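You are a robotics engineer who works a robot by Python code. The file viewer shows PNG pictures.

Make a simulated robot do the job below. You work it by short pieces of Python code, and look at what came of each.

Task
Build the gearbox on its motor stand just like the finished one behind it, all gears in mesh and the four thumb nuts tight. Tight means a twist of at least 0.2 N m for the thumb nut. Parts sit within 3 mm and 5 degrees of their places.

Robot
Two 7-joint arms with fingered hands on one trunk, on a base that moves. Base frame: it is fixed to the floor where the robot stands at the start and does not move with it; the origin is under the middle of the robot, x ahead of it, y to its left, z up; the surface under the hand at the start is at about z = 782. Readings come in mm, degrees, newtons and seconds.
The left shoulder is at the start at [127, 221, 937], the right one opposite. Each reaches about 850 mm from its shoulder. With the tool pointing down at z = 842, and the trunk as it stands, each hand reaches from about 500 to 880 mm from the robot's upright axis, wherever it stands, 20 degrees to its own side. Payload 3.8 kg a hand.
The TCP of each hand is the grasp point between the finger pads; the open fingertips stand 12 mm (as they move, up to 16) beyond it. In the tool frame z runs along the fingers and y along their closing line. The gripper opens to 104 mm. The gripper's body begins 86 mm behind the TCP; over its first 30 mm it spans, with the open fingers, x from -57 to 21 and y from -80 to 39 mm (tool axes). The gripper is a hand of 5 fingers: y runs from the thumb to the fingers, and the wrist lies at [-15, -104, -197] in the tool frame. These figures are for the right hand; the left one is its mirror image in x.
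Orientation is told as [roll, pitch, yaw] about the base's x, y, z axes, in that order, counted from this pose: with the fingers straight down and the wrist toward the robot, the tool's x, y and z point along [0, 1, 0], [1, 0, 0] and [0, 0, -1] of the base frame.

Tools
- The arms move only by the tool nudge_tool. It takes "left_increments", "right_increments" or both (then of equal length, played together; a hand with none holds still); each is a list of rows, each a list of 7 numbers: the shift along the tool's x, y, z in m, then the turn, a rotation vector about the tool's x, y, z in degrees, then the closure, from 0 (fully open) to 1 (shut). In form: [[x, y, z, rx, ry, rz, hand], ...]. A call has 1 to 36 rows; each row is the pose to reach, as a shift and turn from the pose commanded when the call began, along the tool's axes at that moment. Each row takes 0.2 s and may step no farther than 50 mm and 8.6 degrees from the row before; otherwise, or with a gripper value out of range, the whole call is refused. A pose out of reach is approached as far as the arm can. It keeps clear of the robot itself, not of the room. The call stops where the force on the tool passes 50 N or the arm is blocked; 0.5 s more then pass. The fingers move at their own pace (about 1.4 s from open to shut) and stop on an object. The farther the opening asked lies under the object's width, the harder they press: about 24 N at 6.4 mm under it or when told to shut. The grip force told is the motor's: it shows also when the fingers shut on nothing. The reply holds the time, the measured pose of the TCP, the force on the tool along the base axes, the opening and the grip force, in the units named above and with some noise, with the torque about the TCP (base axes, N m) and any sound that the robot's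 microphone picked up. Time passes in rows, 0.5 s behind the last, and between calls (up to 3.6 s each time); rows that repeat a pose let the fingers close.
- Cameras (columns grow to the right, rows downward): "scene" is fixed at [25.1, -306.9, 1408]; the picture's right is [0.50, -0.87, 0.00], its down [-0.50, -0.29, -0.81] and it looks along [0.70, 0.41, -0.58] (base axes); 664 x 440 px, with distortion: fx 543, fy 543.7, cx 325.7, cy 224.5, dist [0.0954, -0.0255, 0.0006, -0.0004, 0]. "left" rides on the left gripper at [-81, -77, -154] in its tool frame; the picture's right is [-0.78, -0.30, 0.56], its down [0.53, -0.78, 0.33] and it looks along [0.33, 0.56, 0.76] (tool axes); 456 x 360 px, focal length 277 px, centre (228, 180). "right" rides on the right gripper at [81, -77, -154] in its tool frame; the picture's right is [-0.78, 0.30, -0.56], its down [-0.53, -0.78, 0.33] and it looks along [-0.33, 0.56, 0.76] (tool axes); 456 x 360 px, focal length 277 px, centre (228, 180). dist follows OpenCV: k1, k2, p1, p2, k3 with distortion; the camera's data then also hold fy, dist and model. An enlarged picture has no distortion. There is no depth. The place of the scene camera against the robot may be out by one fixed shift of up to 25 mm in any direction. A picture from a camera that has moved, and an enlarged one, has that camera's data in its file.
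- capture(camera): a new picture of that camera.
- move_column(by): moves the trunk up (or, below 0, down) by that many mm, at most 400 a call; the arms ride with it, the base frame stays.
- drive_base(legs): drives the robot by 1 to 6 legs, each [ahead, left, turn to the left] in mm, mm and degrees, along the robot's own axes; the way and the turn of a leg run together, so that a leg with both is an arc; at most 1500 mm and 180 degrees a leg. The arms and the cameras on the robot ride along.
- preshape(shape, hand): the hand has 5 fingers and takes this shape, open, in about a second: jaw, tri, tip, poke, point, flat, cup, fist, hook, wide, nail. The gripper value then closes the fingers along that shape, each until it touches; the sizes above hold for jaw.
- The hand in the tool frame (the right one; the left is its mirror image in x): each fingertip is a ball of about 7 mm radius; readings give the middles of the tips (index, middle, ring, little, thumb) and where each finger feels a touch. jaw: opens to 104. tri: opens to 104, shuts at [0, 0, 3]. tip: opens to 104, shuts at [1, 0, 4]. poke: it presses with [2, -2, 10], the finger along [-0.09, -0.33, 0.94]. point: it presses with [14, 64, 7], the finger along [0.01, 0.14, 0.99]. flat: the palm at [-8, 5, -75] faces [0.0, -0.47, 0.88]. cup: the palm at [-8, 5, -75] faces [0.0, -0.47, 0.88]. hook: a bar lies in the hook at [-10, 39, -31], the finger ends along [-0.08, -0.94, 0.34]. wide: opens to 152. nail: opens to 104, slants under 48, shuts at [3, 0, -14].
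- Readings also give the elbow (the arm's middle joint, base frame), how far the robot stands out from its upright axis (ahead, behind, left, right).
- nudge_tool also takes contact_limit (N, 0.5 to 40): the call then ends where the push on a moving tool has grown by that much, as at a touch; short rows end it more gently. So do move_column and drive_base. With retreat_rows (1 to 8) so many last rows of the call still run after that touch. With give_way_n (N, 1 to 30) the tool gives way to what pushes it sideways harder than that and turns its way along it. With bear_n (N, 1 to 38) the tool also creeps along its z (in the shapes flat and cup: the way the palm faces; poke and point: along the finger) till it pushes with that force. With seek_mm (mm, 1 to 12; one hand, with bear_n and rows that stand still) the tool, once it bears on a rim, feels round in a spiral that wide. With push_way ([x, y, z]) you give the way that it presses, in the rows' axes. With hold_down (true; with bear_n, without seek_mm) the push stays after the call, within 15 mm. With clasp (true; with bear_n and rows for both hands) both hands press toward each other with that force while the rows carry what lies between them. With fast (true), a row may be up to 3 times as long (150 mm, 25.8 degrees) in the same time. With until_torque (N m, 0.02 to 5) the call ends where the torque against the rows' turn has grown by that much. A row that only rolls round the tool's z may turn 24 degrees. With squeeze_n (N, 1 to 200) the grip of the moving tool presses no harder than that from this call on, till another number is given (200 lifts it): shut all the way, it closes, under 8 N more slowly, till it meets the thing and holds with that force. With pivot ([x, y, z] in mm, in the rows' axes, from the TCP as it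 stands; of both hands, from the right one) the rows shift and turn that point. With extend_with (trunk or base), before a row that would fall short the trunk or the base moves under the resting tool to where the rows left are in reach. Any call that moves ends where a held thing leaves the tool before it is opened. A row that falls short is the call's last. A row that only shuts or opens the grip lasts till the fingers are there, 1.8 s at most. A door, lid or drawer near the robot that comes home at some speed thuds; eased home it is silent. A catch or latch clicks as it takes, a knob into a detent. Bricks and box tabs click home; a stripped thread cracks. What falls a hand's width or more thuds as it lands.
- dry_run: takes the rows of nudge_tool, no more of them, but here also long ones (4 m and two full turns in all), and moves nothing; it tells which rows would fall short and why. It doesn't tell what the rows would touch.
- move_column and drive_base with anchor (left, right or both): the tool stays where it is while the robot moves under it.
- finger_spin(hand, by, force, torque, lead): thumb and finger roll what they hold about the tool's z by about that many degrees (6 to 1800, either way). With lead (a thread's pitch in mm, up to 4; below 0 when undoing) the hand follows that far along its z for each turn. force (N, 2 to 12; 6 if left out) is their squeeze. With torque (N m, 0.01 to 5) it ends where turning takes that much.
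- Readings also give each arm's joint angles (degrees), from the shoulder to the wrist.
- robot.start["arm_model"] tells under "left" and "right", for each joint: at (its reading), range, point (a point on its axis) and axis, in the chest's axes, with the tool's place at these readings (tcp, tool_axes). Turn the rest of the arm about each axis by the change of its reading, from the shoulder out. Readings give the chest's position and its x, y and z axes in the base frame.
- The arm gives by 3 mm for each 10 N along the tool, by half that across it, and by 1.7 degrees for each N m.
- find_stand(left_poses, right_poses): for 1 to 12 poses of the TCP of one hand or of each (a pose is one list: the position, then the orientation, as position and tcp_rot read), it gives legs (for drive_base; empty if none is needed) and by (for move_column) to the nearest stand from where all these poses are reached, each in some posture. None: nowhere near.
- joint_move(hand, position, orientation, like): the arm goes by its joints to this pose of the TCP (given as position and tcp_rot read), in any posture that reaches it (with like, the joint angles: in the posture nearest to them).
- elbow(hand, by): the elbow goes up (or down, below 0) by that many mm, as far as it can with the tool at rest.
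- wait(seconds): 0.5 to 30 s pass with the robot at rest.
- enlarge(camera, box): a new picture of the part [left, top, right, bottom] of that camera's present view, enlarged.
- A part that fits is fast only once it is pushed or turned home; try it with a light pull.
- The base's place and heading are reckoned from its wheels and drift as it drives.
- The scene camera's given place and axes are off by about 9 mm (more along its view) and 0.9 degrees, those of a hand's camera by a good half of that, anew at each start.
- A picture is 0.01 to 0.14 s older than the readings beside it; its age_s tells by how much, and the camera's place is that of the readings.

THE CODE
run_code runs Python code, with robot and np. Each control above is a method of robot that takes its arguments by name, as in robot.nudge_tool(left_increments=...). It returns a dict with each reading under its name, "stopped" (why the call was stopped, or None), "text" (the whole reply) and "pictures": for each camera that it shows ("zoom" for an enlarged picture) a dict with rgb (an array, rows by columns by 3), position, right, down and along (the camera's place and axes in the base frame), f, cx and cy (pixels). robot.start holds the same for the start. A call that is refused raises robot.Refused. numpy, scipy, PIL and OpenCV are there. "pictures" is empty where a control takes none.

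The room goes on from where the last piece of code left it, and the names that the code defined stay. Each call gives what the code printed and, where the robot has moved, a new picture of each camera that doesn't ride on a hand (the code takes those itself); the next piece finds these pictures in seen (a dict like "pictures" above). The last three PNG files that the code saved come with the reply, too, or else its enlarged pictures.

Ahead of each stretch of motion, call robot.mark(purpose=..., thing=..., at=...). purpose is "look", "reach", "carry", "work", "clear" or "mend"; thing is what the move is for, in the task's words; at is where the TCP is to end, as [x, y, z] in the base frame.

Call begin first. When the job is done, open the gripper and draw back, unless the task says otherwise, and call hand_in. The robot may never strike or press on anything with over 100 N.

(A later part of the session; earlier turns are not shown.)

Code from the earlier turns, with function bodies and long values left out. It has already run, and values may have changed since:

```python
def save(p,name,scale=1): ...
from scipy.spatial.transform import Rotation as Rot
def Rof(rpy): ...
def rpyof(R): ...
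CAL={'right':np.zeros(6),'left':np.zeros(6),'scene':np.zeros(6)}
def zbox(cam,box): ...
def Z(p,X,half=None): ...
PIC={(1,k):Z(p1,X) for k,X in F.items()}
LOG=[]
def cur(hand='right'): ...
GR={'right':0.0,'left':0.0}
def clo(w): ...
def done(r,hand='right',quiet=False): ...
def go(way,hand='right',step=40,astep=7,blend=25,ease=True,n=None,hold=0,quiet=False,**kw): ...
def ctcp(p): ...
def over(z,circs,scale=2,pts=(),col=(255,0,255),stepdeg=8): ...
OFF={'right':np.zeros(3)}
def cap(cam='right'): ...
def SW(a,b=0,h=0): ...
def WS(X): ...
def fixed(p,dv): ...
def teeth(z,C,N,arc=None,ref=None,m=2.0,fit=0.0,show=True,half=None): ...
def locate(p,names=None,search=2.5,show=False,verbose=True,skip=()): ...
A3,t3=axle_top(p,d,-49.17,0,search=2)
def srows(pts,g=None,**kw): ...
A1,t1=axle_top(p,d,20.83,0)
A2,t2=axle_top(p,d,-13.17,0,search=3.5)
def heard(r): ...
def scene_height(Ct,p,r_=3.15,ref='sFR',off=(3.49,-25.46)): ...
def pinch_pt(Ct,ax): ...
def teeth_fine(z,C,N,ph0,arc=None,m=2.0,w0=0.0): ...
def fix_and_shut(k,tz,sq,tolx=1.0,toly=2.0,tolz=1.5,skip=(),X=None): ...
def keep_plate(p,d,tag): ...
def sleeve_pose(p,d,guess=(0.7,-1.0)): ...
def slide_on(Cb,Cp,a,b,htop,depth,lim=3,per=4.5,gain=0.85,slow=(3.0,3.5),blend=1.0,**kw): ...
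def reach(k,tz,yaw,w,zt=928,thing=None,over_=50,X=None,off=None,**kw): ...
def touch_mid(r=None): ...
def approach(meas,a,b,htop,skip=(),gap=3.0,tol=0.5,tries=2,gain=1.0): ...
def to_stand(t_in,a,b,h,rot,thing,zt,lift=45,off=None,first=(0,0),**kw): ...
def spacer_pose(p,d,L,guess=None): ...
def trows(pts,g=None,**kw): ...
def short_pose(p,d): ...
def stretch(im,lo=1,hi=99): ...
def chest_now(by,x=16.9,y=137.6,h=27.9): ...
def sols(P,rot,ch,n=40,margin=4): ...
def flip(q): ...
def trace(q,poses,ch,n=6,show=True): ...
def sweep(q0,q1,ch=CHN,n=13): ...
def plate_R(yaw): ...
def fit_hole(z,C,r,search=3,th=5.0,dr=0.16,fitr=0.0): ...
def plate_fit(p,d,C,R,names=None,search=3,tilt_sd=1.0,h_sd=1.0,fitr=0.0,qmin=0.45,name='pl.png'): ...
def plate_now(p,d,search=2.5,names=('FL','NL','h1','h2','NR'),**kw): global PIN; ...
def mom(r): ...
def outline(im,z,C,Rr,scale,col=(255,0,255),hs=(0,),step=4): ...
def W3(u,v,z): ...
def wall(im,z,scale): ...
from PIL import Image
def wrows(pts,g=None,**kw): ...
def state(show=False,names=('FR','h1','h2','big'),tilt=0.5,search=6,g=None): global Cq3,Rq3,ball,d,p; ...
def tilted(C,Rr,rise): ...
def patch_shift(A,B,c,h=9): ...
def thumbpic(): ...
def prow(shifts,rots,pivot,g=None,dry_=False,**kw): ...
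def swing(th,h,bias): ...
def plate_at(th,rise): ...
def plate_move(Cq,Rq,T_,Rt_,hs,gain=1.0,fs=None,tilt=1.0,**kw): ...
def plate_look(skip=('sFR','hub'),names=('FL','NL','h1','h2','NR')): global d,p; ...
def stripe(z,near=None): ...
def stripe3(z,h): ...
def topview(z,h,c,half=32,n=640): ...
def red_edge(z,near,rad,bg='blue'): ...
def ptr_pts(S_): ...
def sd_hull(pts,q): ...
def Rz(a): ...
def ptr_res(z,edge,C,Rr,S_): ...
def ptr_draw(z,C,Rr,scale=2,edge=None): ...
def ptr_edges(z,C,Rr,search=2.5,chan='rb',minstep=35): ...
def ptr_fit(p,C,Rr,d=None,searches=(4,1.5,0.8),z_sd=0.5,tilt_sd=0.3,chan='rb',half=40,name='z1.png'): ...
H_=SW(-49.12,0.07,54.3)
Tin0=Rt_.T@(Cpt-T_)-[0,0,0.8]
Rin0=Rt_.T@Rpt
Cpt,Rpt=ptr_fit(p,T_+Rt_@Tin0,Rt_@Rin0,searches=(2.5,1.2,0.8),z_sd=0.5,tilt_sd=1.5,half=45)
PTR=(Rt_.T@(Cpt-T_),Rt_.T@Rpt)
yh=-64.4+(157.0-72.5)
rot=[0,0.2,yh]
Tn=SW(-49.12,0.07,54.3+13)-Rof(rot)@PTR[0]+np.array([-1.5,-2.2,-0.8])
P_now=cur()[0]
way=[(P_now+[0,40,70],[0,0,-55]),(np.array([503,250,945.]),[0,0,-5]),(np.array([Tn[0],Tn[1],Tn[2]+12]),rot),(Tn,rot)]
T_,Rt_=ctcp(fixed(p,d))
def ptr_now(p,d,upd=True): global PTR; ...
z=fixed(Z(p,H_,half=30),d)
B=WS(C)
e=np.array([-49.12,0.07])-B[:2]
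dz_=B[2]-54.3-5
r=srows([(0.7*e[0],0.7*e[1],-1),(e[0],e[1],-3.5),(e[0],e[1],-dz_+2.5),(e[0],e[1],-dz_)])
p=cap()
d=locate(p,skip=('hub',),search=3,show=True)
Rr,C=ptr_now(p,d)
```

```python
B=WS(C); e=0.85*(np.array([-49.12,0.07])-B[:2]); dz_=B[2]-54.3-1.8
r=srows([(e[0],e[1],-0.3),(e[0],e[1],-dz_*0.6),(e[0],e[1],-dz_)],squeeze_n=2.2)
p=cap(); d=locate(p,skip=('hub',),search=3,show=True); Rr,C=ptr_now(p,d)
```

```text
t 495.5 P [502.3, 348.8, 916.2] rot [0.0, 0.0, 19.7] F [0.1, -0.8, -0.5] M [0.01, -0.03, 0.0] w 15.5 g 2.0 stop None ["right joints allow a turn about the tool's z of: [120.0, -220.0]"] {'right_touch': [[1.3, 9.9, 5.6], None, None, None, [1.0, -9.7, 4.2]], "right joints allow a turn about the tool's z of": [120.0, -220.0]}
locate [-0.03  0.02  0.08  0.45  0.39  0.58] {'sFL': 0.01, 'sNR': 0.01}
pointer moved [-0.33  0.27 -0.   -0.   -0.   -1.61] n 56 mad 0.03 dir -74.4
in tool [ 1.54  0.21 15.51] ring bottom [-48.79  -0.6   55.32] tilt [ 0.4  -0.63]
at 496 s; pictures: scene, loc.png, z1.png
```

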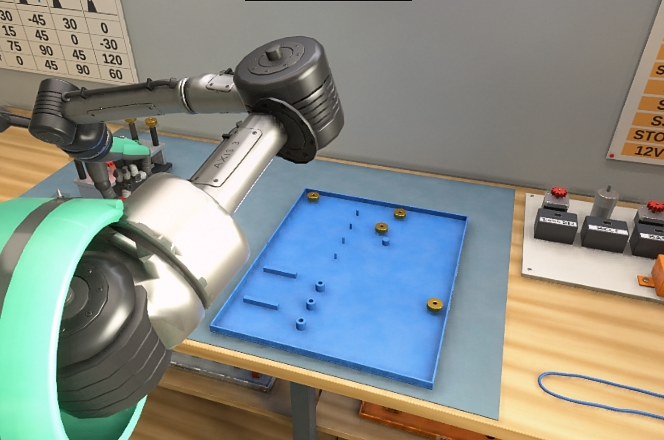

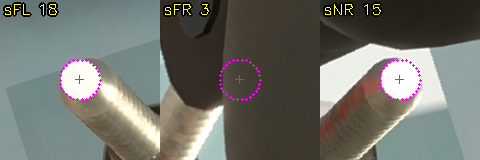

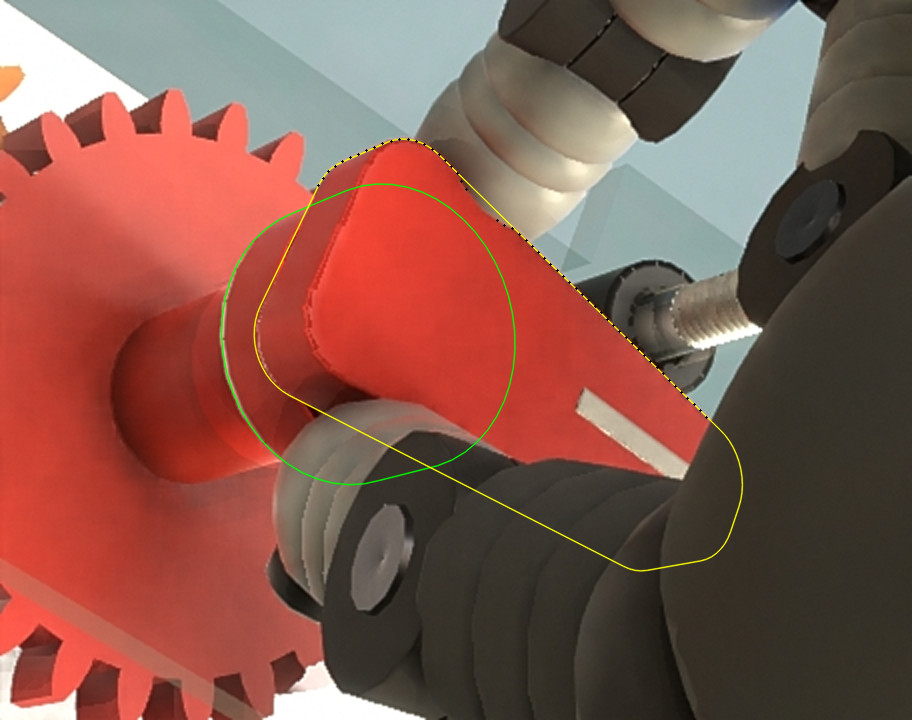

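```python
r=srows([(-0.15,0.5,0),(-0.15,0.5,-0.6),(-0.15,0.5,-1.2),(-0.15,0.5,-1.9),(-0.15,0.5,-2.6),(-0.15,0.5,-3.3),(-0.15,0.5,-4.0)],contact_limit=1.5); heard(r)
p=cap(); d=locate(p,skip=('hub','sFR'),search=3); Rr,C=ptr_now(p,d,upd=False)
zs=zbox('scene',[80,170,190,243]); save(zs,'z2.png',2)
```

```text
t 497.5 P [502.0, 346.8, 912.8] rot [0.0, 0.0, 19.7] F [-0.3, 0.1, -1.3] M [0.02, 0.0, 0.01] w 15.4 g 2.0 stop stopped in row 7 (right hand): the force on the tool changed by as much as was asked; the commanded pose now lies on the row's line, as far along as the tool got ["right joints allow a turn about the tool's z of: [120.0, -220.0]", "stopped in row 7 (right hand): the force on the tool changed by as much as was asked; the commanded pose now lies on the row's line, as far along as the tool got"] {'right_touch': [[1.3, 9.8, 5.3], None, None, None, [1.3, -8.8, 5.3]], "right joints allow a turn about the tool's z of": [120.0, -220.0]}
['stopped in row 7 (right hand): the force on the tool changed by as much as was asked; the ']
locate [-0.02  0.03  0.07  1.74  0.01 -0.13] {'sFL': 0.01, 'sNR': 0.01}
pointer moved [ 0.07  0.06 -0.    0.   -0.   -0.36] n 58 mad 0.03 dir -74.7
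in tool [ 1.57  0.3  15.51] ring bottom [-49.49  -0.52  52.85] tilt [ 0.41 -0.75]
at 498 s; pictures: scene, z1.png, z2.png
```

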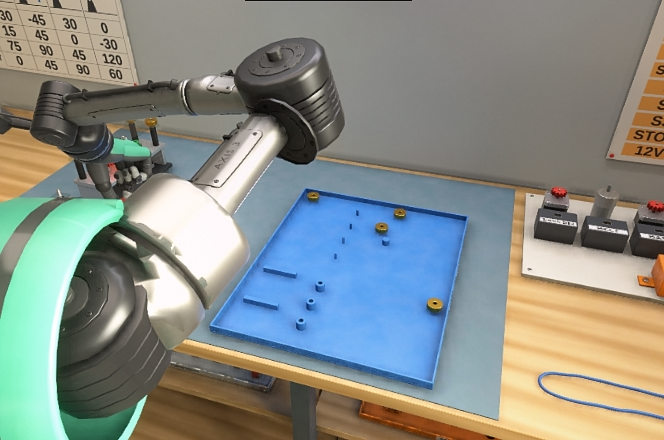

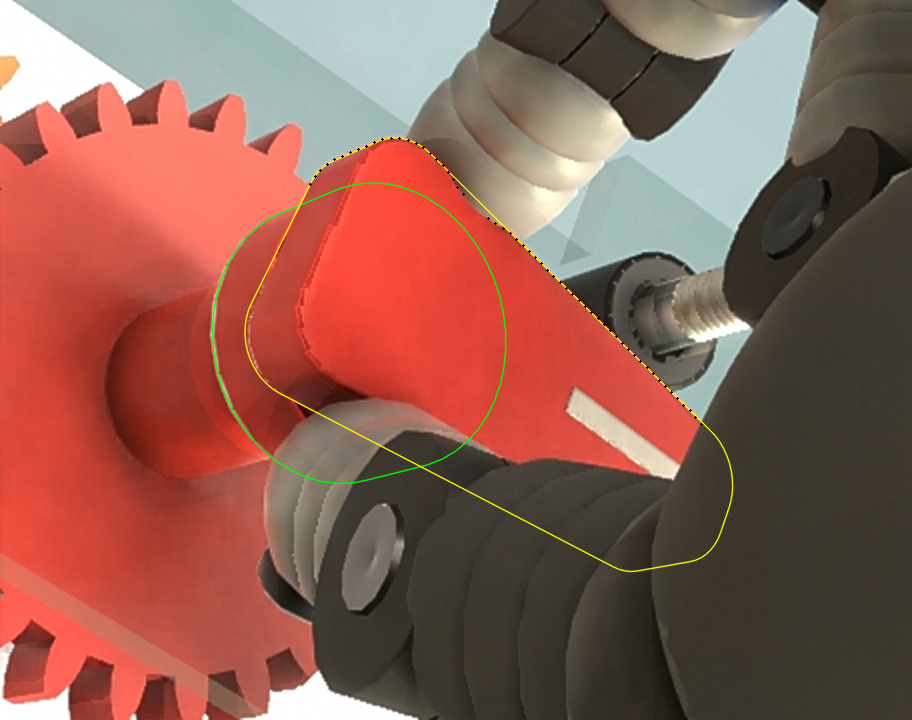

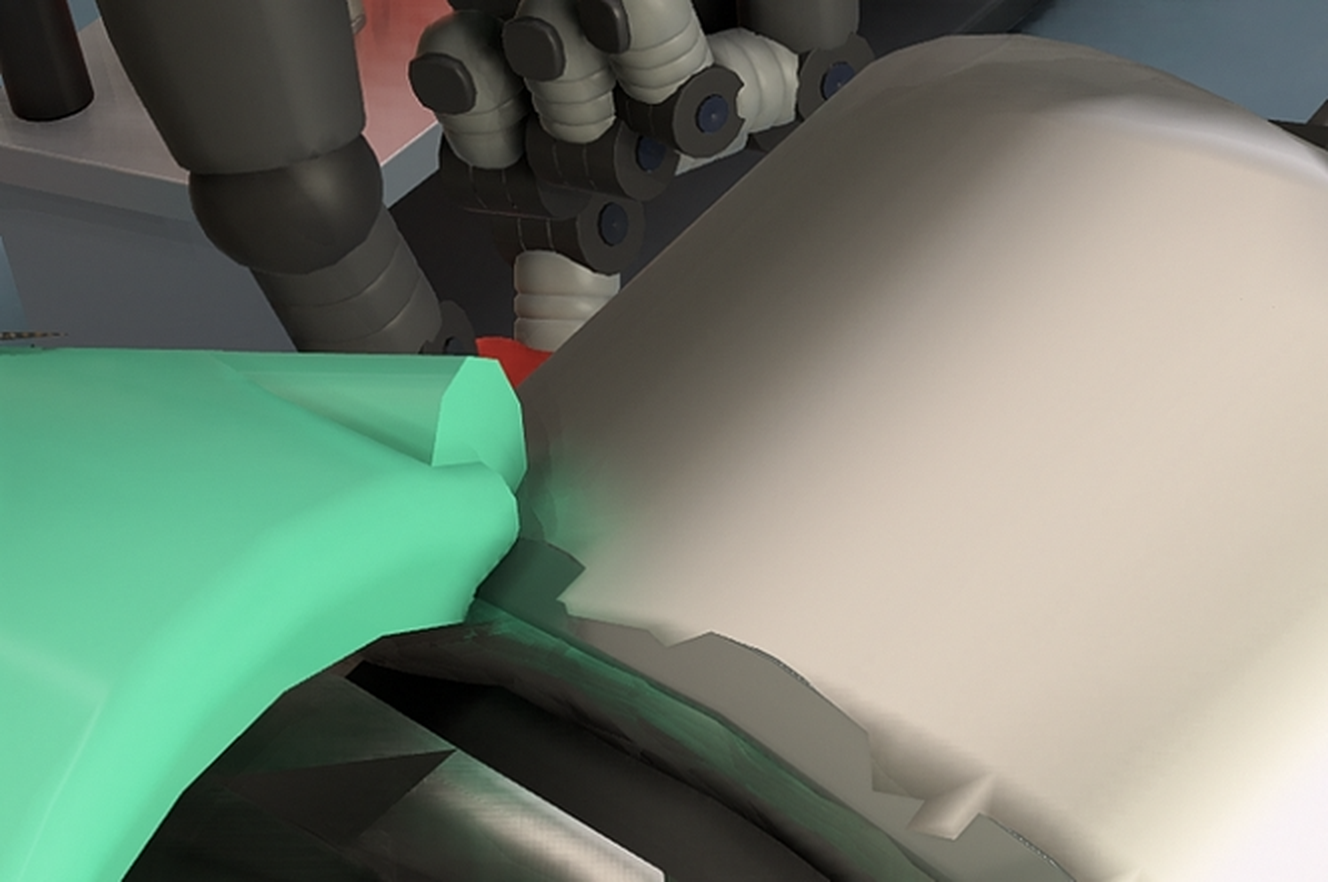

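```python
r=srows([(0.4,0.45,0),(0.4,0.45,-0.6),(0.4,0.45,-1.3),(0.4,0.45,-2.0),(0.4,0.45,-2.7),(0.4,0.45,-3.4),(0.4,0.45,-3.4),(0.4,0.45,-3.4)],contact_limit=2.2); heard(r)
p=cap(); d=locate(p,skip=('hub','sFR'),search=3); Rr,C=ptr_now(p,d,upd=False)
```

```text
t 499.2 P [503.6, 347.5, 910.6] rot [0.0, 0.0, 19.7] F [-1.0, 0.6, 0.1] M [0.0, 0.04, -0.05] w 16.2 g 2.1 stop None ["right joints allow a turn about the tool's z of: [110.0, -220.0]", 'heard: pop'] {'right_mean force': [0.24, 0.18, -0.02], 'right_touch': [[0.9, 10.0, 4.9], None, None, None, [1.2, -9.8, 4.8]], "right joints allow a turn about the tool's z of": [110.0, -220.0]}
['right_mean force: [0.24, 0.18, -0.02]', 'heard: pop']
locate [-0.    0.04  0.01  2.34 -0.07  1.3 ] {'sFL': 0.0, 'sNR': 0.0}
pointer moved [ 0.29 -0.4  -0.   -0.   -0.    2.44] n 54 mad 0.03 dir -71.9
in tool [ 1.07  0.35 15.51] ring bottom [-49.7    0.21  50.26] tilt [ 0.6  -0.61]
at 499 s; pictures: scene, z1.png
```

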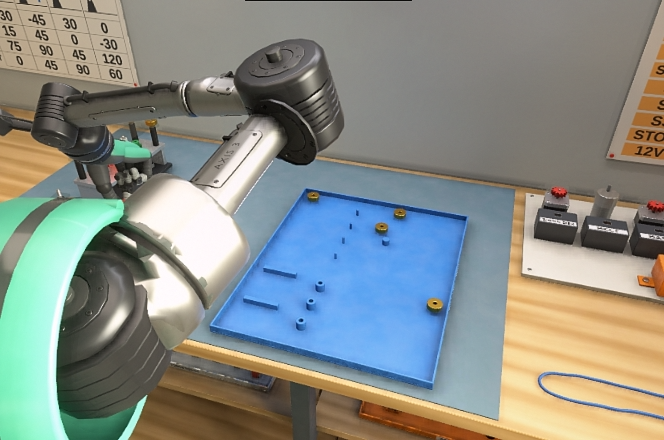

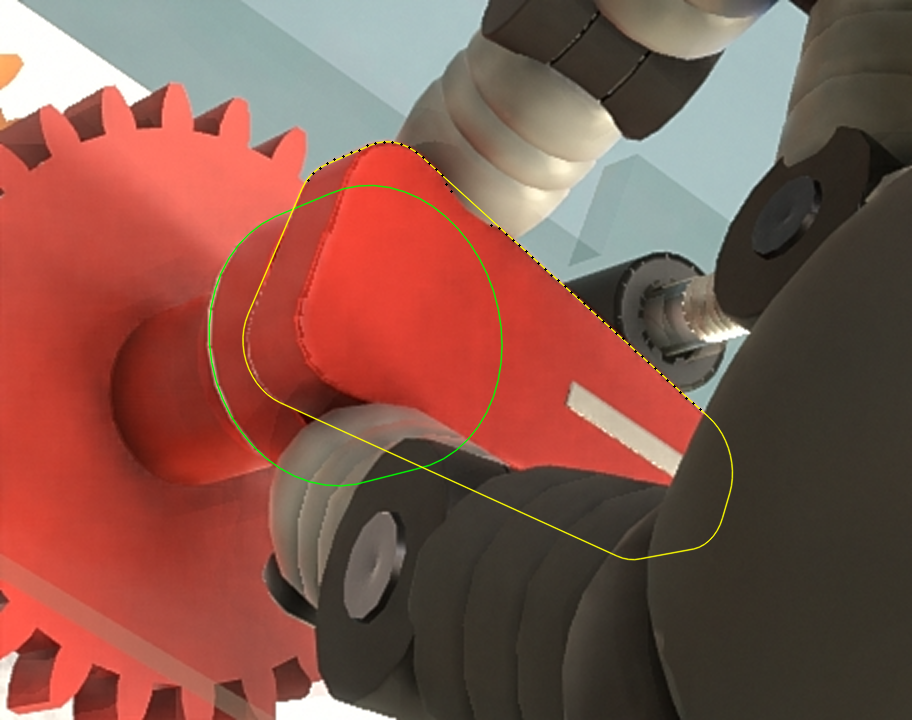

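```python
for i,x in enumerate(LOG):
    h=[l for l in x['text'].split('\n') if 'heard' in l]
    if h:
        B=WS(np.array(x['right_position'])-[-1,-2.5,-0.7]); B0=WS(np.array(LOG[i-1]['right_position'])-[-1,-2.5,-0.7])
        print(i,x['clock'],h,'from',np.round(B0,1),'to',np.round(B,1),'F',x['right_force'],x.get('right_mean force'),'w',x['right_gripper_width'],'g',x['right_gripper_force'],(x['stopped'] or '')[:22])
print(A1,A2,A3)
```

```text
9 25.9 ['heard: snap'] from [53.4  1.3 18.4] to [53.6  0.3 16.8] F [-0.4, 0.3, 9.8] [-0.1, -0.51, 6.06] w 5.7 g 18.0 
18 45.4 ['heard: snap'] from [21.5 -2.2 35.8] to [22.6 -1.6 22. ] F [1.2, -0.4, 0.7] None w 2.0 g 9.6 stopped in row 13 (rig
26 63.2 ['heard: pop'] from [20.6  2.2 64.7] to [20.   1.  19.3] F [1.0, 0.1, 3.9] None w 17.3 g 12.0 
37 78.8 ['heard: snap'] from [18.9 -0.8 44.2] to [18.8 -1.5 35.4] F [1.3, -1.6, 3.0] None w 1.7 g 12.6 
44 95.1 ['heard: snap'] from [-17.7  -1.9  34.5] to [-19.5   1.2  19.3] F [2.0, -3.6, 0.4] None w 2.4 g 13.9 stopped in row 13 (rig
53 114.2 ['heard: pop'] from [-14.5   2.8  57.7] to [-12.9   2.8  16.8] F [0.3, -0.1, -0.5] None w 8.7 g 4.8 
60 121.5 ['heard: snap'] from [-12.3   0.3  38.2] to [-14.4  -0.8  37.7] F [0.7, -0.8, 2.4] None w 0.2 g 9.8 stopped in row 6 (righ
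74 149.4 ['heard: snap'] from [-51.1  -0.3  36.5] to [-49.    0.7  24.1] F [-0.4, -0.1, 1.4] None w 0.0 g 9.0 stopped in row 13 (rig
98 191.2 ['heard: pop'] from [-28.9 -21.3  49.7] to [-26.3 -15.3  48. ] F [0.4, 0.2, -0.6] None w 24.6 g 0.0 
102 195.8 ['heard: pop'] from [-11.4 -20.4  59.3] to [-11.6 -18.5  54.8] F [-1.2, -1.0, 1.2] None w 24.6 g 0.1 stopped in row 8 (righ
109 206.6 ['heard: snap'] from [-12.8   8.8  72.7] to [-13.1   8.3  70.7] F [0.9, 1.4, 5.5] [0.78, 0.79, 4.81] w 6.1 g 16.6 
111 209.9 ['heard: snap'] from [-51.3   5.7  74.7] to [-51.2   6.4  73.9] F [0.1, 0.0, 0.6] None w 6.6 g 16.2 stopped in row 6 (righ
118 217.9 ['heard: pop'] from [-49.7   1.4  58. ] to [-49.5   0.7  53.7] F [-0.2, 0.1, 0.2] None w 4.8 g 2.1 
120 221.9 ['heard: snap'] from [-49.    7.7  78.2] to [-49.2   8.3  72.8] F [0.1, -0.3, 1.7] None w 6.0 g 8.0 stopped in row 8 (righ
124 226.5 ['heard: pop'] from [-49.5   1.7  68.4] to [-49.3   1.9  68.6] F [0.6, 0.2, 0.3] [-0.04, 0.17, -0.2] w 28.3 g 0.0 
128 233.5 ['heard: snap'] from [-50.8   5.8  78.1] to [-49.7   6.7  73.1] F [0.4, 0.0, 2.1] None w 8.2 g 5.8 stopped in row 10 (rig
249 499.2 ['heard: pop'] from [-51.5  -1.1  67.9] to [-51.3   0.6  65.7] F [-1.0, 0.6, 0.1] [0.24, 0.18, -0.02] w 16.2 g 2.1 
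[21.02  0.06 44.4 ] [-12.98  -0.03  44.4 ] [-49.18  -0.03  44.4 ]
at 499 s; pictures: none, as the robot has not moved
```

```python
robot.mark(purpose="work",thing="pointer",at=(cur()[0]-[0,0,4.5]).tolist())
r=srows([(0.3,-0.1,0),(0.3,-0.1,-0.7),(0.3,-0.1,-1.5),(0.3,-0.1,-2.3),(0.3,-0.1,-3.1),(0.3,-0.1,-3.9),(0.3,-0.1,-4.6),(0.3,-0.1,-5.3),(0.3,-0.1,-6.0),(0.3,-0.1,-6.7)],contact_limit=8,squeeze_n=8); heard(r)
p=cap(); d=locate(p,skip=('hub','sFR'),search=3); Rr,C=ptr_now(p,d,upd=False)
```

```text
t 501.4 P [503.1, 349.7, 905.2] rot [0.2, 0.0, 19.8] F [0.0, -1.1, 4.9] M [0.01, -0.04, -0.03] w 14.8 g 7.7 stop None ["right joints allow a turn about the tool's z of: [110.0, -220.0]", 'heard: snap'] {'right_touch': [[2.4, 10.1, 5.3], None, None, None, [1.3, -8.7, 4.5]], "right joints allow a turn about the tool's z of": [110.0, -220.0]}
['heard: snap']
locate [-0.    0.02  0.01  0.65 -0.08  0.34] {'sFL': 0.0}
pointer moved [-0.48  0.72  0.   -0.   -0.   -2.92] n 19 mad 0.06 dir -77.3
in tool [ 2.38  0.02 15.51] ring bottom [-47.71   0.26  45.37] tilt [ 0.36 -0.66]
at 501 s; pictures: scene, z1.png
```

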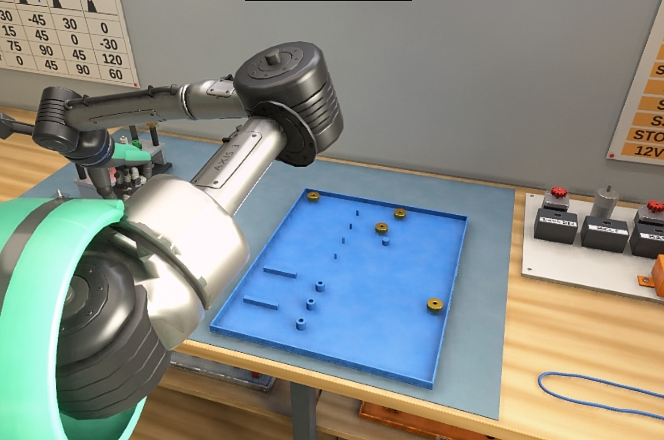

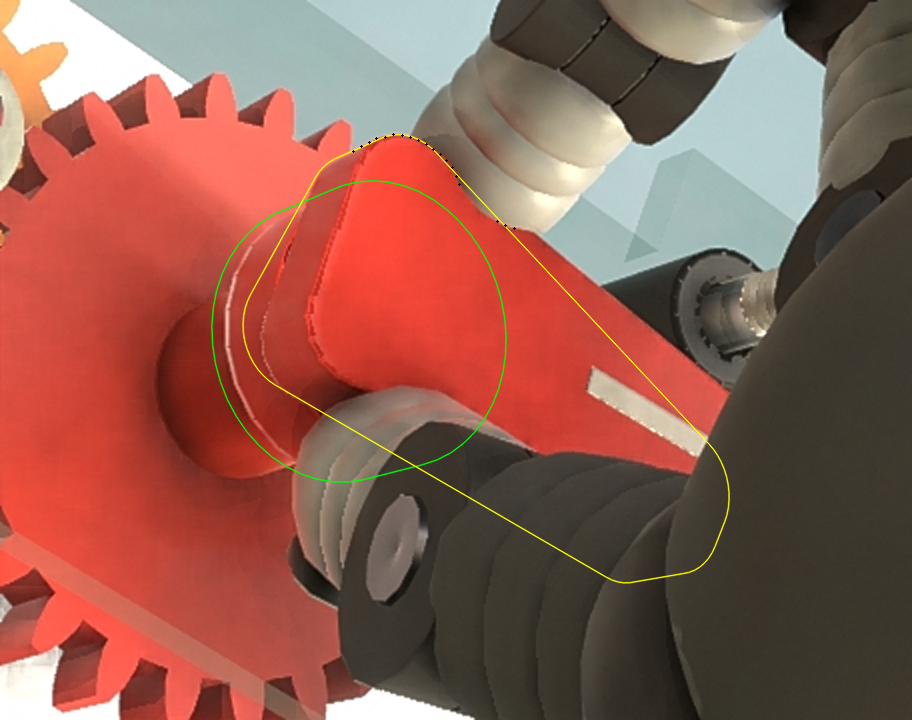

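```python
P_now=cur()[0]; robot.mark(purpose="clear",thing="pointer",at=(P_now+[0,0,30]).tolist())
r=trows([(0,0,-1.2,1.0),(0,0,-1.2,clo(30)),(0,0,-1.2,clo(30)),(0,0,-6,clo(31)),(0,0,-16,clo(33)),(0,0,-26,clo(36)),(0,0,-30,clo(38))],squeeze_n=200); heard(r)
p=cap(); d=locate(p,skip=('hub',),search=3,show=True)
C,Rr=ptr_fit(p,SW(-49.12,0.07,46.3),Rz(-71.5),d=d,searches=(2.0,1.0,0.7),z_sd=0.1,tilt_sd=0.2,chan='any',half=45); print(WS(C))
save(p,'r.png',2)
```

```text
t 503.9 P [503.5, 347.2, 933.0] rot [-0.1, 0.1, 19.7] F [-0.1, 0.6, 0.3] M [-0.02, 0.03, 0.02] w 38.2 g 0.1 stop None ["right joints allow a turn about the tool's z of: [120.0, -220.0]"] {"right joints allow a turn about the tool's z of": [120.0, -220.0]}
[]
locate [-0.01  0.04 -0.01  1.41  0.29  0.83] {'sFL': 0.0, 'sFR': 0.0}
pointer moved [-0.83  0.11 -0.    0.01  0.    1.47] n 94 mad 0.03 dir -70.0
[-48.77  -0.69  46.3 ]
at 504 s; pictures: scene, loc.png, z1.png, r.png
```

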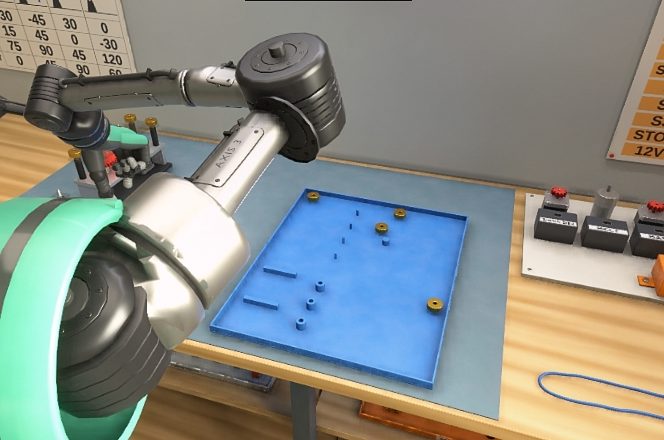

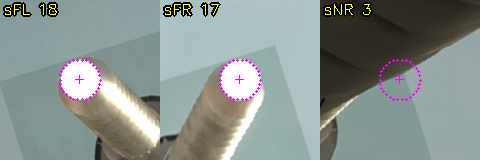

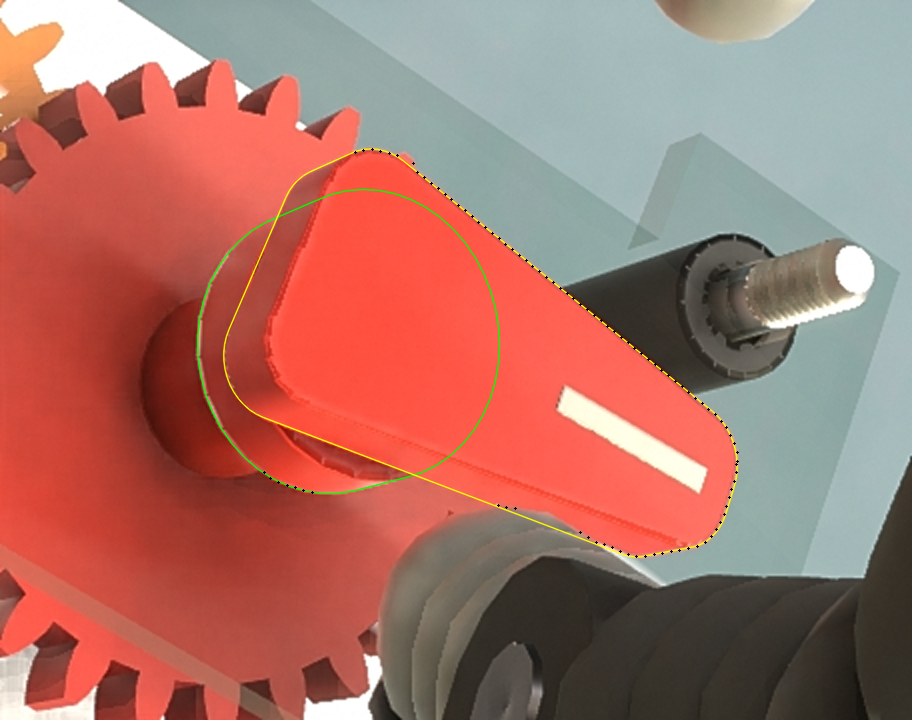

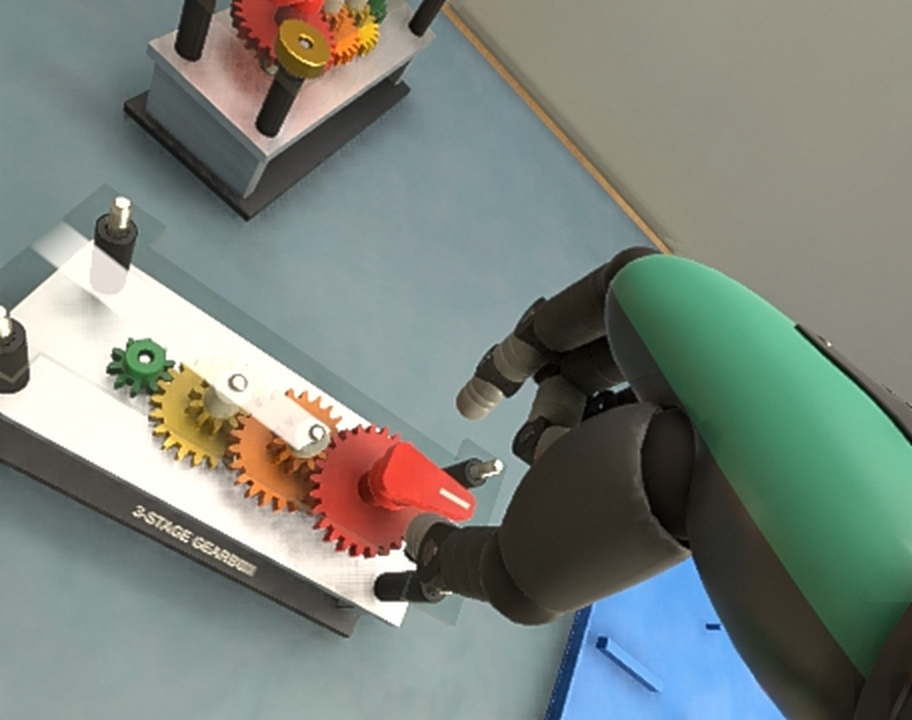

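```python
print(CAL, WS(ctcp(fixed(p,d))[0]))
AP=-14.0
def to_tcp(a,b,hs,fs,gs=None,yaw=None,gain=1.0,**kw):
    """TCP (camera frame) to (a,b) with the heights hs; uses the last located picture p,d"""
    T_,Rt_=ctcp(fixed(p,d)); B=WS(T_); e=gain*(SW(a,b,0)-SW(B[0],B[1],0)); w=np.zeros(3) if yaw is None else Rot.from_matrix(Rof([0,0,yaw])@Rt_.T).as_rotvec(degrees=True)
    fs=list(fs)+[1]*(len(hs)-len(fs)); Rt=cur()[1]; gs=[GR['right']] if gs is None else list(gs); gs=gs+[gs[-1]]*(len(hs)-len(gs))
    rows=[list(map(float,np.r_[Rt.T@(e*f_+[0,0,h_-B[2]])/1000,Rt.T@(w*f_),g_])) for h_,f_,g_ in zip(hs,fs,gs)]
    print('fix',e,w); r=robot.nudge_tool(right_increments=rows,**kw); GR['right']=gs[-1]; return done(r)
robot.mark(purpose="mend",thing="clear plate with red gear and pointer",at=SW(AP,0,45).tolist())
r=done(robot.preshape(shape='tri',hand='right')); GR['right']=0.0
r=to_tcp(AP,0.6,[87,85,81,75,68,62,58],[0.12,0.4,0.72,0.93,1],gs=[clo(w_) for w_ in (92,80,70,66,64,63)],yaw=17.3)
p=cap(); d=locate(p,skip=('hub',),search=4,show=True); print(WS(ctcp(fixed(p,d))[0]),rpyof(ctcp(fixed(p,d))[1]))
Cq,Rq=plate_fit(p,d,SW(0,0,45.3),plate_R(17.5),names=('FL','NL','h1','h2'),search=1.0,tilt_sd=0.1,h_sd=0.1); print(WS(Cq))
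save(p,'r.png',2)
```

```text
{'right': array([ 0.19, -0.31, -0.53, -1.17, -0.09, -1.06]), 'left': array([0., 0., 0., 0., 0., 0.]), 'scene': array([0., 0., 0., 0., 0., 0.]), 'tool': array([0., 0., 0., 0., 0., 0.])} [-50.71   0.14  88.48]
t 504.8 P [503.7, 347.3, 933.0] rot [-0.1, 0.1, 19.7] F [0.1, -1.1, 0.3] M [0.02, 0.02, 0.01] w 94.1 g 0.1 stop None [] {}
fix [-10.6   35.15   0.  ] [ 0.15 -0.26 -2.96]
t 506.8 P [490.5, 383.6, 903.1] rot [0.0, -0.2, 17.1] F [0.4, 0.3, -0.5] M [-0.02, -0.01, -0.02] w 63.8 g 0.1 stop None ["right joints allow a turn about the tool's z of: [120.0, -180.0]"] {"right joints allow a turn about the tool's z of": [120.0, -180.0]}
locate [-0.1   0.05  0.08  0.68  0.1  -0.34] {'sFL': 0.04, 'sNL': 0.04, 'sNR': 0.0}
[-13.18   0.05  58.3 ] [-0.02  0.21 17.68]
plate moved [-0.35 -0.05 -0.   -0.   -0.    0.18] {'NL': 0.0} yaw 17.68 slope along a -0.00 b 0.00
[ 0.06 -0.35 45.3 ]
at 507 s; pictures: scene, loc.png, pl.png, r.png
```

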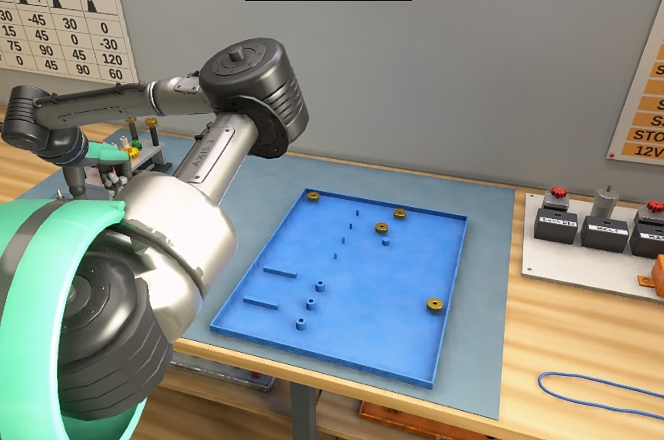

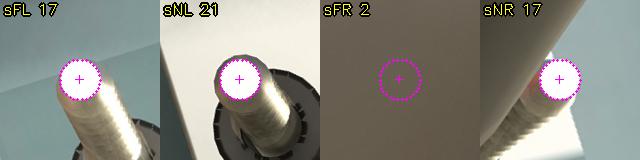

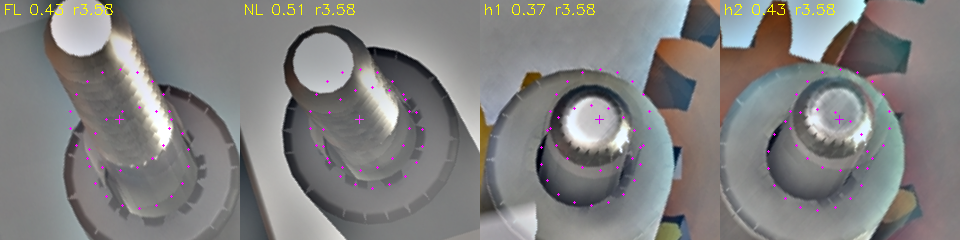

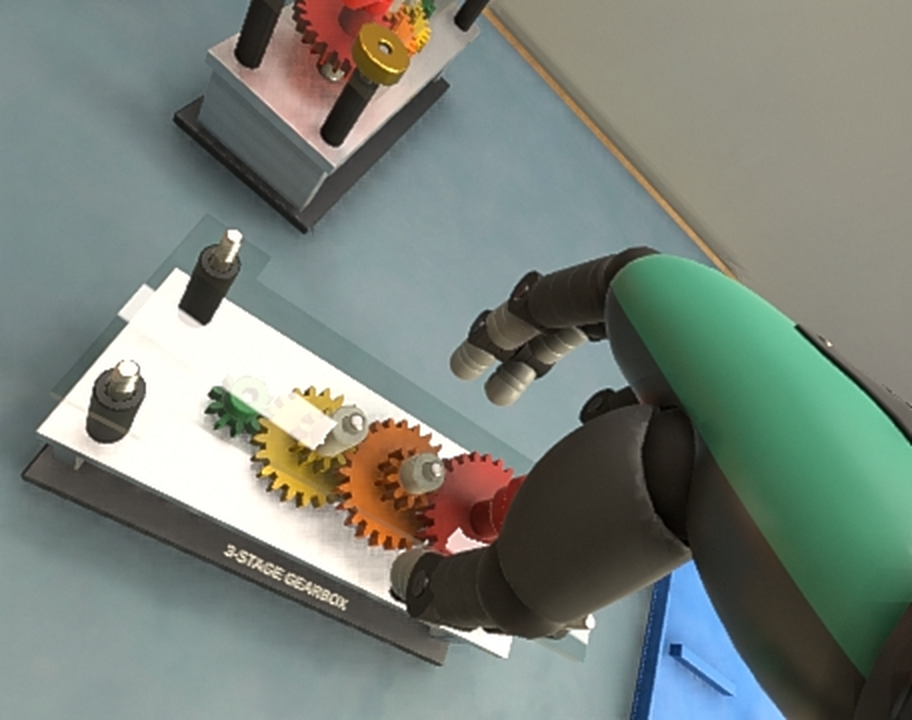

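```python
r=to_tcp(AP,0.4,[56.5,53,49.5,46.8,45.4],[0.7,1],gs=[clo(60)],gain=0.8,contact_limit=3)
p=cap(); d=locate(p,skip=('hub',),search=3); print(WS(ctcp(fixed(p,d))[0]),rpyof(ctcp(fixed(p,d))[1]),r['right_fingertips'])
z=fixed(Z(p,SW(-30,0,27),half=50),d); PIC['mesh0']=z
Image.fromarray(over(z,[(SW(-49.12,0.07,26.9),28),(SW(-49.12,0.07,26.9),23.5),(SW(-13.12,0,29),12)],stepdeg=4)).save('z1.png')
```

```text
fix [ 0.47 -0.54  0.  ] [0. 0. 0.]
t 508.1 P [492.0, 382.5, 889.3] rot [0.0, -0.2, 17.2] F [0.4, -0.5, -0.8] M [0.02, -0.02, -0.02] w 60.9 g 0.0 stop None ["right joints allow a turn about the tool's z of: [120.0, -180.0]"] {"right joints allow a turn about the tool's z of": [120.0, -180.0]}
locate [-0.1   0.05  0.06  0.55 -0.66  0.14] {'sFL': 0.03, 'sNL': 0.03, 'sNR': 0.01}
[-13.84   0.37  45.3 ] [-0.05  0.24 17.67] [[8.6, 36.7, 4.0], [-8.7, 36.7, 3.8], [-25.2, -7.2, -55.3], [-37.0, -8.2, -61.8], [-0.3, -37.8, 3.2]]
at 508 s; pictures: scene, z1.png
```

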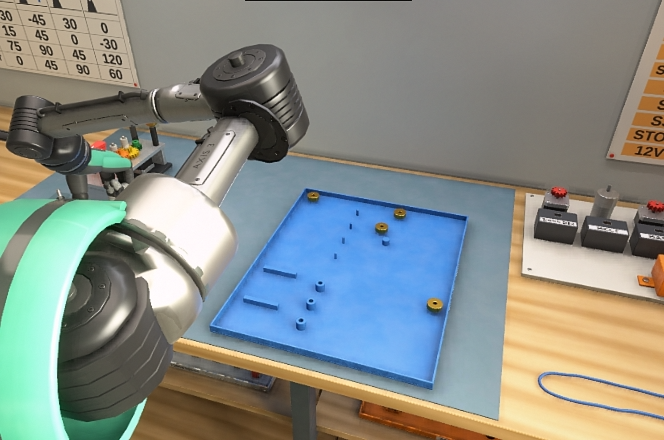

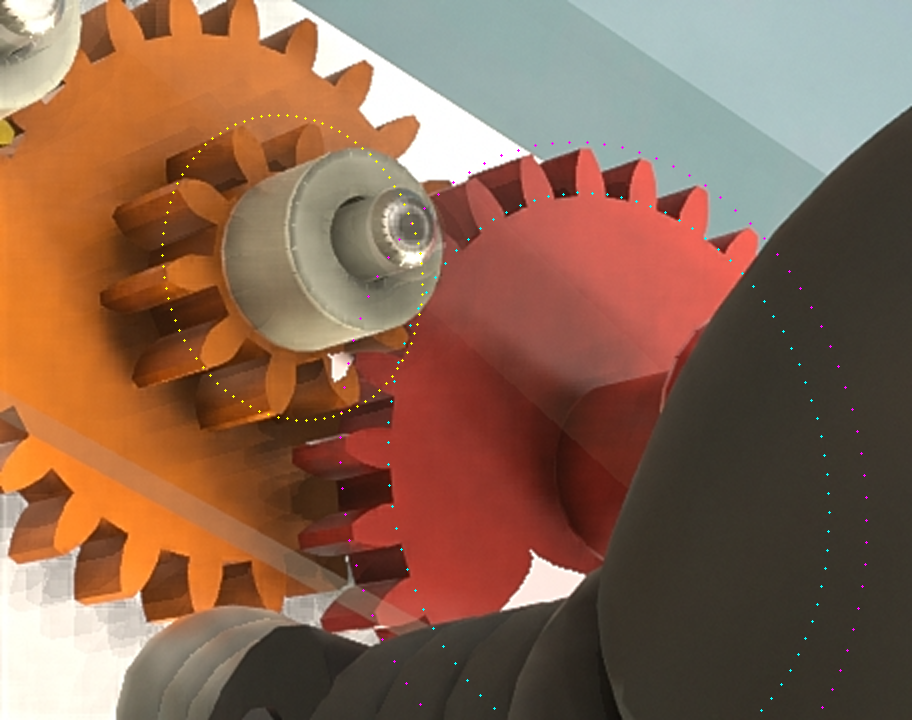

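```python
def red_phase(p,d,C,fit=0.6,show='z2.png'):
    z=fixed(Z(p,C+SW(12,0,0)-SW(0,0,0),half=62),d)
    ph,c,t=teeth(z,C,26,arc=(-175,10),fit=fit); Image.fromarray(t).save(show)
    return teeth_fine(z,c,26,ph,arc=(-175,10))
ph0,c0=red_phase(p,d,SW(-49.12,0.07,28.2),show='z1.png')
r=trows([(0,0,0.2,1.0),(0,0,0.2,1.0)],squeeze_n=7); heard(r); print(r['right_fingertips'])
p=cap(); d=locate(p,skip=('hub',),search=3); T_,Rt_=ctcp(fixed(p,d)); print(WS(T_))
Tg0=T_.copy(); PIN=(Rt_.T@(SW(0,-0.35,45.3)-T_),Rt_.T@plate_R(17.6)); print(PIN[0])
```

```text
26 n 86 centre [-48.78  -0.62  28.2 ] phase 3.77 half widths {np.float64(-1.0): np.float64(1.5), np.float64(-0.5): np.float64(1.4), np.float64(0.0): np.float64(1.31), np.float64(0.5): np.float64(1.12), np.float64(1.0): np.float64(0.91)} mad 0.072
t 509.8 P [492.4, 382.7, 889.3] rot [0.0, -0.2, 17.2] F [1.6, -0.1, 0.5] M [0.02, -0.01, 0.02] w 44.2 g 7.4 stop None ["right joints allow a turn about the tool's z of: [120.0, -180.0]"] {'right_touch': [[8.8, 24.2, 3.5], [-9.0, 23.9, 4.3], None, None, [0.5, -25.2, 2.9]], "right joints allow a turn about the tool's z of": [120.0, -180.0]}
[]
[[9.6, 28.8, 4.6], [-8.9, 28.9, 4.0], [-24.5, -7.3, -61.5], [-35.7, -7.3, -67.4], [0.4, -31.5, 3.8]]
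locate [-0.11  0.05  0.07  0.59 -0.69  0.13] {'sFL': 0.03, 'sNL': 0.03, 'sNR': 0.01}
[-13.73   0.76  45.3 ]
[13.73 -1.07 -0.01]
at 510 s; pictures: scene, z1.png
```

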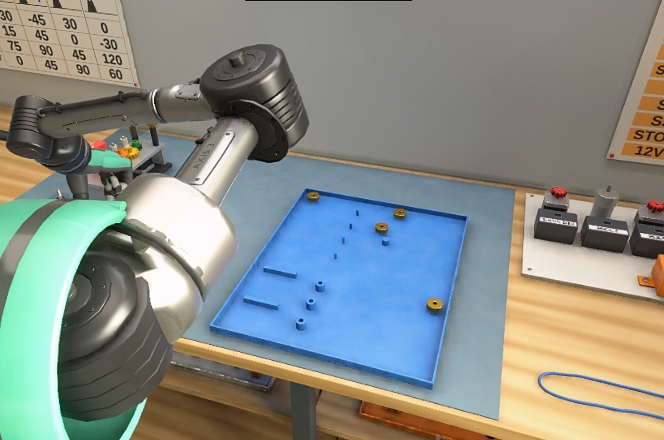

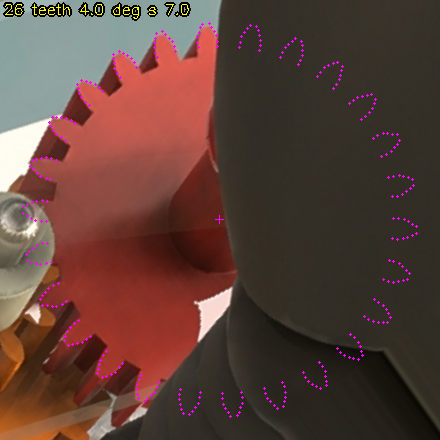

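```python
r=srows([(0,-0.3,0.8),(0,-0.3,2),(0,-0.3,3.5),(0,-0.3,5.2),(0,-0.3,7),(0,-0.3,9)],contact_limit=5); heard(r)
p=cap(); d=locate(p,skip=('hub',),search=3); T_,Rt_=ctcp(fixed(p,d)); print(WS(T_),rpyof(Rt_))
out=plate_now(p,d,names=('FL','NL','h1','h2'),search=1.2); print(WS(out[0]))
ph,c=red_phase(p,d,SW(-49.0,-0.3,28.2+WS(out[0])[2]-45.3-1),fit=0.8)
save(p,'r.png',2)
```

```text
t 511.3 P [492.3, 383.3, 897.4] rot [0.0, -0.1, 17.2] F [-0.2, 0.0, -1.2] M [-0.01, -0.01, 0.02] w 43.8 g 7.0 stop None ["right joints allow a turn about the tool's z of: [120.0, -180.0]"] {'right_touch': [[8.1, 23.5, 3.9], [-9.6, 24.6, 4.2], None, None, [0.2, -26.1, 3.7]], "right joints allow a turn about the tool's z of": [120.0, -180.0]}
[]
locate [-0.08  0.04  0.02  0.51 -0.95  0.49] {'sFL': 0.03, 'sNL': 0.04, 'sNR': 0.01}
[-13.78   0.68  53.6 ] [-0.04  0.32 17.67]
plate moved [-0.19  0.28 -0.57  0.96  0.12 -0.25] {'FL': 0.0, 'NL': 0.01, 'h1': 0.01, 'h2': 0.01} yaw 17.38 slope along a 0.95 b 0.05
in tool [14.05 -1.17  0.56] turn [-0.37  0.99  0.29]
[ 0.27 -0.54 53.04]
26 n 102 centre [-48.42  -0.3   34.94] phase 4.23 half widths {np.float64(-1.0): np.float64(1.46), np.float64(-0.5): np.float64(1.37), np.float64(0.0): np.float64(1.24), np.float64(0.5): np.float64(1.04), np.float64(1.0): np.float64(0.81)} mad 0.038
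at 511 s; pictures: scene, pl.png, z2.png, r.png
```

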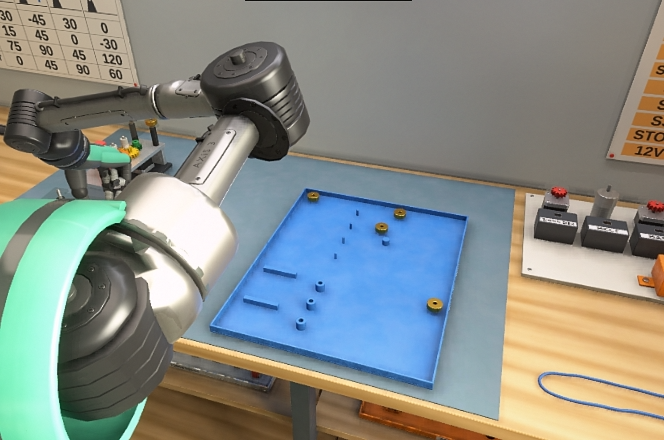

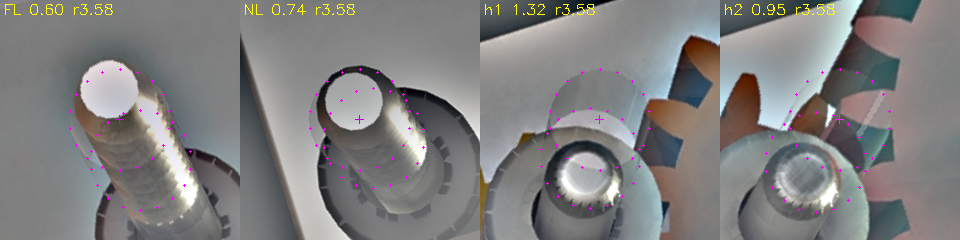

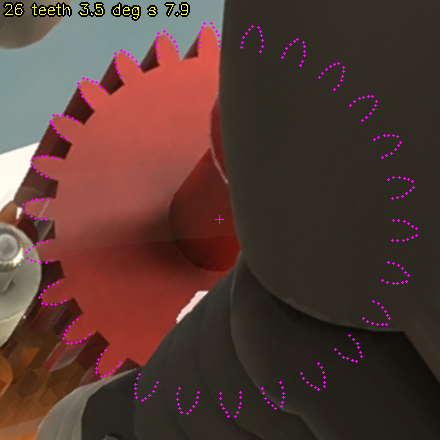

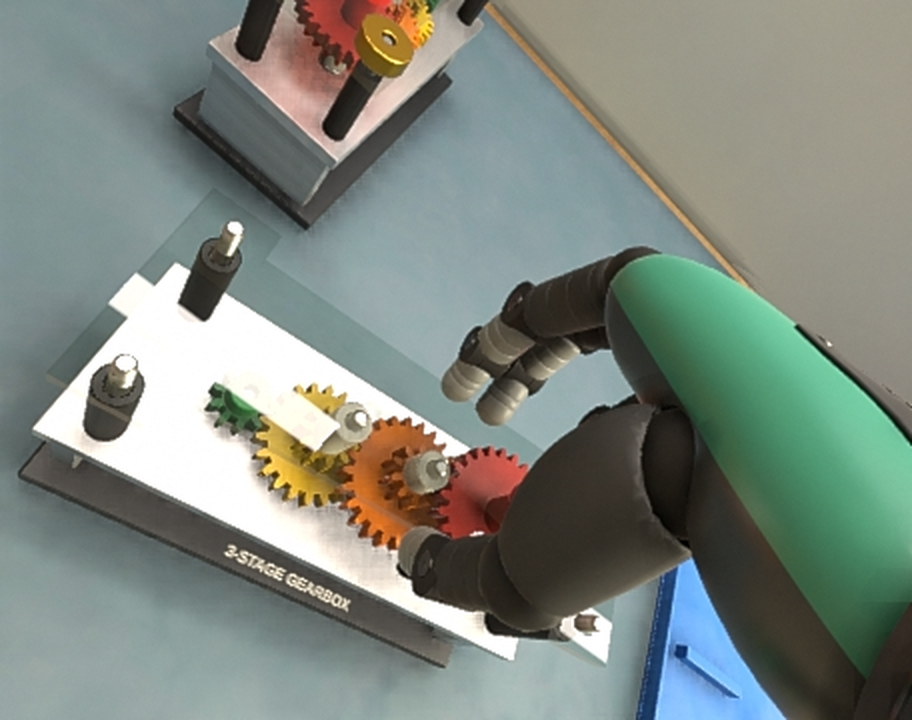

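```python
r=srows([(-0.2,0.3,h_) for h_ in (1.5,4,6.5,9,12,15,18,21,25,31,37,40)],contact_limit=4); heard(r)
p=cap(); d=locate(p,skip=('hub',),search=3); T_,Rt_=ctcp(fixed(p,d)); print(WS(T_),rpyof(Rt_))
out=plate_now(p,d,search=2); print(WS(out[0]))
ph,c=red_phase(p,d,out[0]+out[1]@[-49.17,0,-18.1],fit=0.8)
save(p,'r.png',2)
```

```text
t 514.3 P [492.0, 382.2, 937.8] rot [0.0, -0.2, 17.1] F [0.3, 0.3, -1.3] M [0.02, -0.02, 0.01] w 43.8 g 7.1 stop None ["right joints allow a turn about the tool's z of: [120.0, -180.0]"] {'right_touch': [[7.2, 24.5, 3.8], [-8.4, 24.1, 4.3], None, None, [0.1, -26.2, 2.9]], "right joints allow a turn about the tool's z of": [120.0, -180.0]}
[]
locate [-0.02  0.    0.05 -0.4  -0.44 -0.59] {'sFL': 0.02, 'sNL': 0.02}
[-14.78   0.67  94.16] [-0.05  0.09 17.72]
plate moved [-0.12  0.03  0.21 -0.03  0.22 -0.05] {'FL': 0.03, 'NL': 0.01, 'h1': 0.04, 'h2': 0.05, 'NR': 0.03} yaw 17.38 slope along a 0.98 b 0.06
in tool [14.11 -1.27  0.35] turn [-0.15  1.03  0.34]
[-0.67 -0.66 93.81]
26 n 107 centre [-49.84   0.07  74.87] phase 4.07 half widths {np.float64(-1.0): np.float64(1.5), np.float64(-0.5): np.float64(1.4), np.float64(0.0): np.float64(1.31), np.float64(0.5): np.float64(1.09), np.float64(1.0): np.float64(0.89)} mad 0.038
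at 514 s; pictures: scene, pl.png, z2.png, r.png
```

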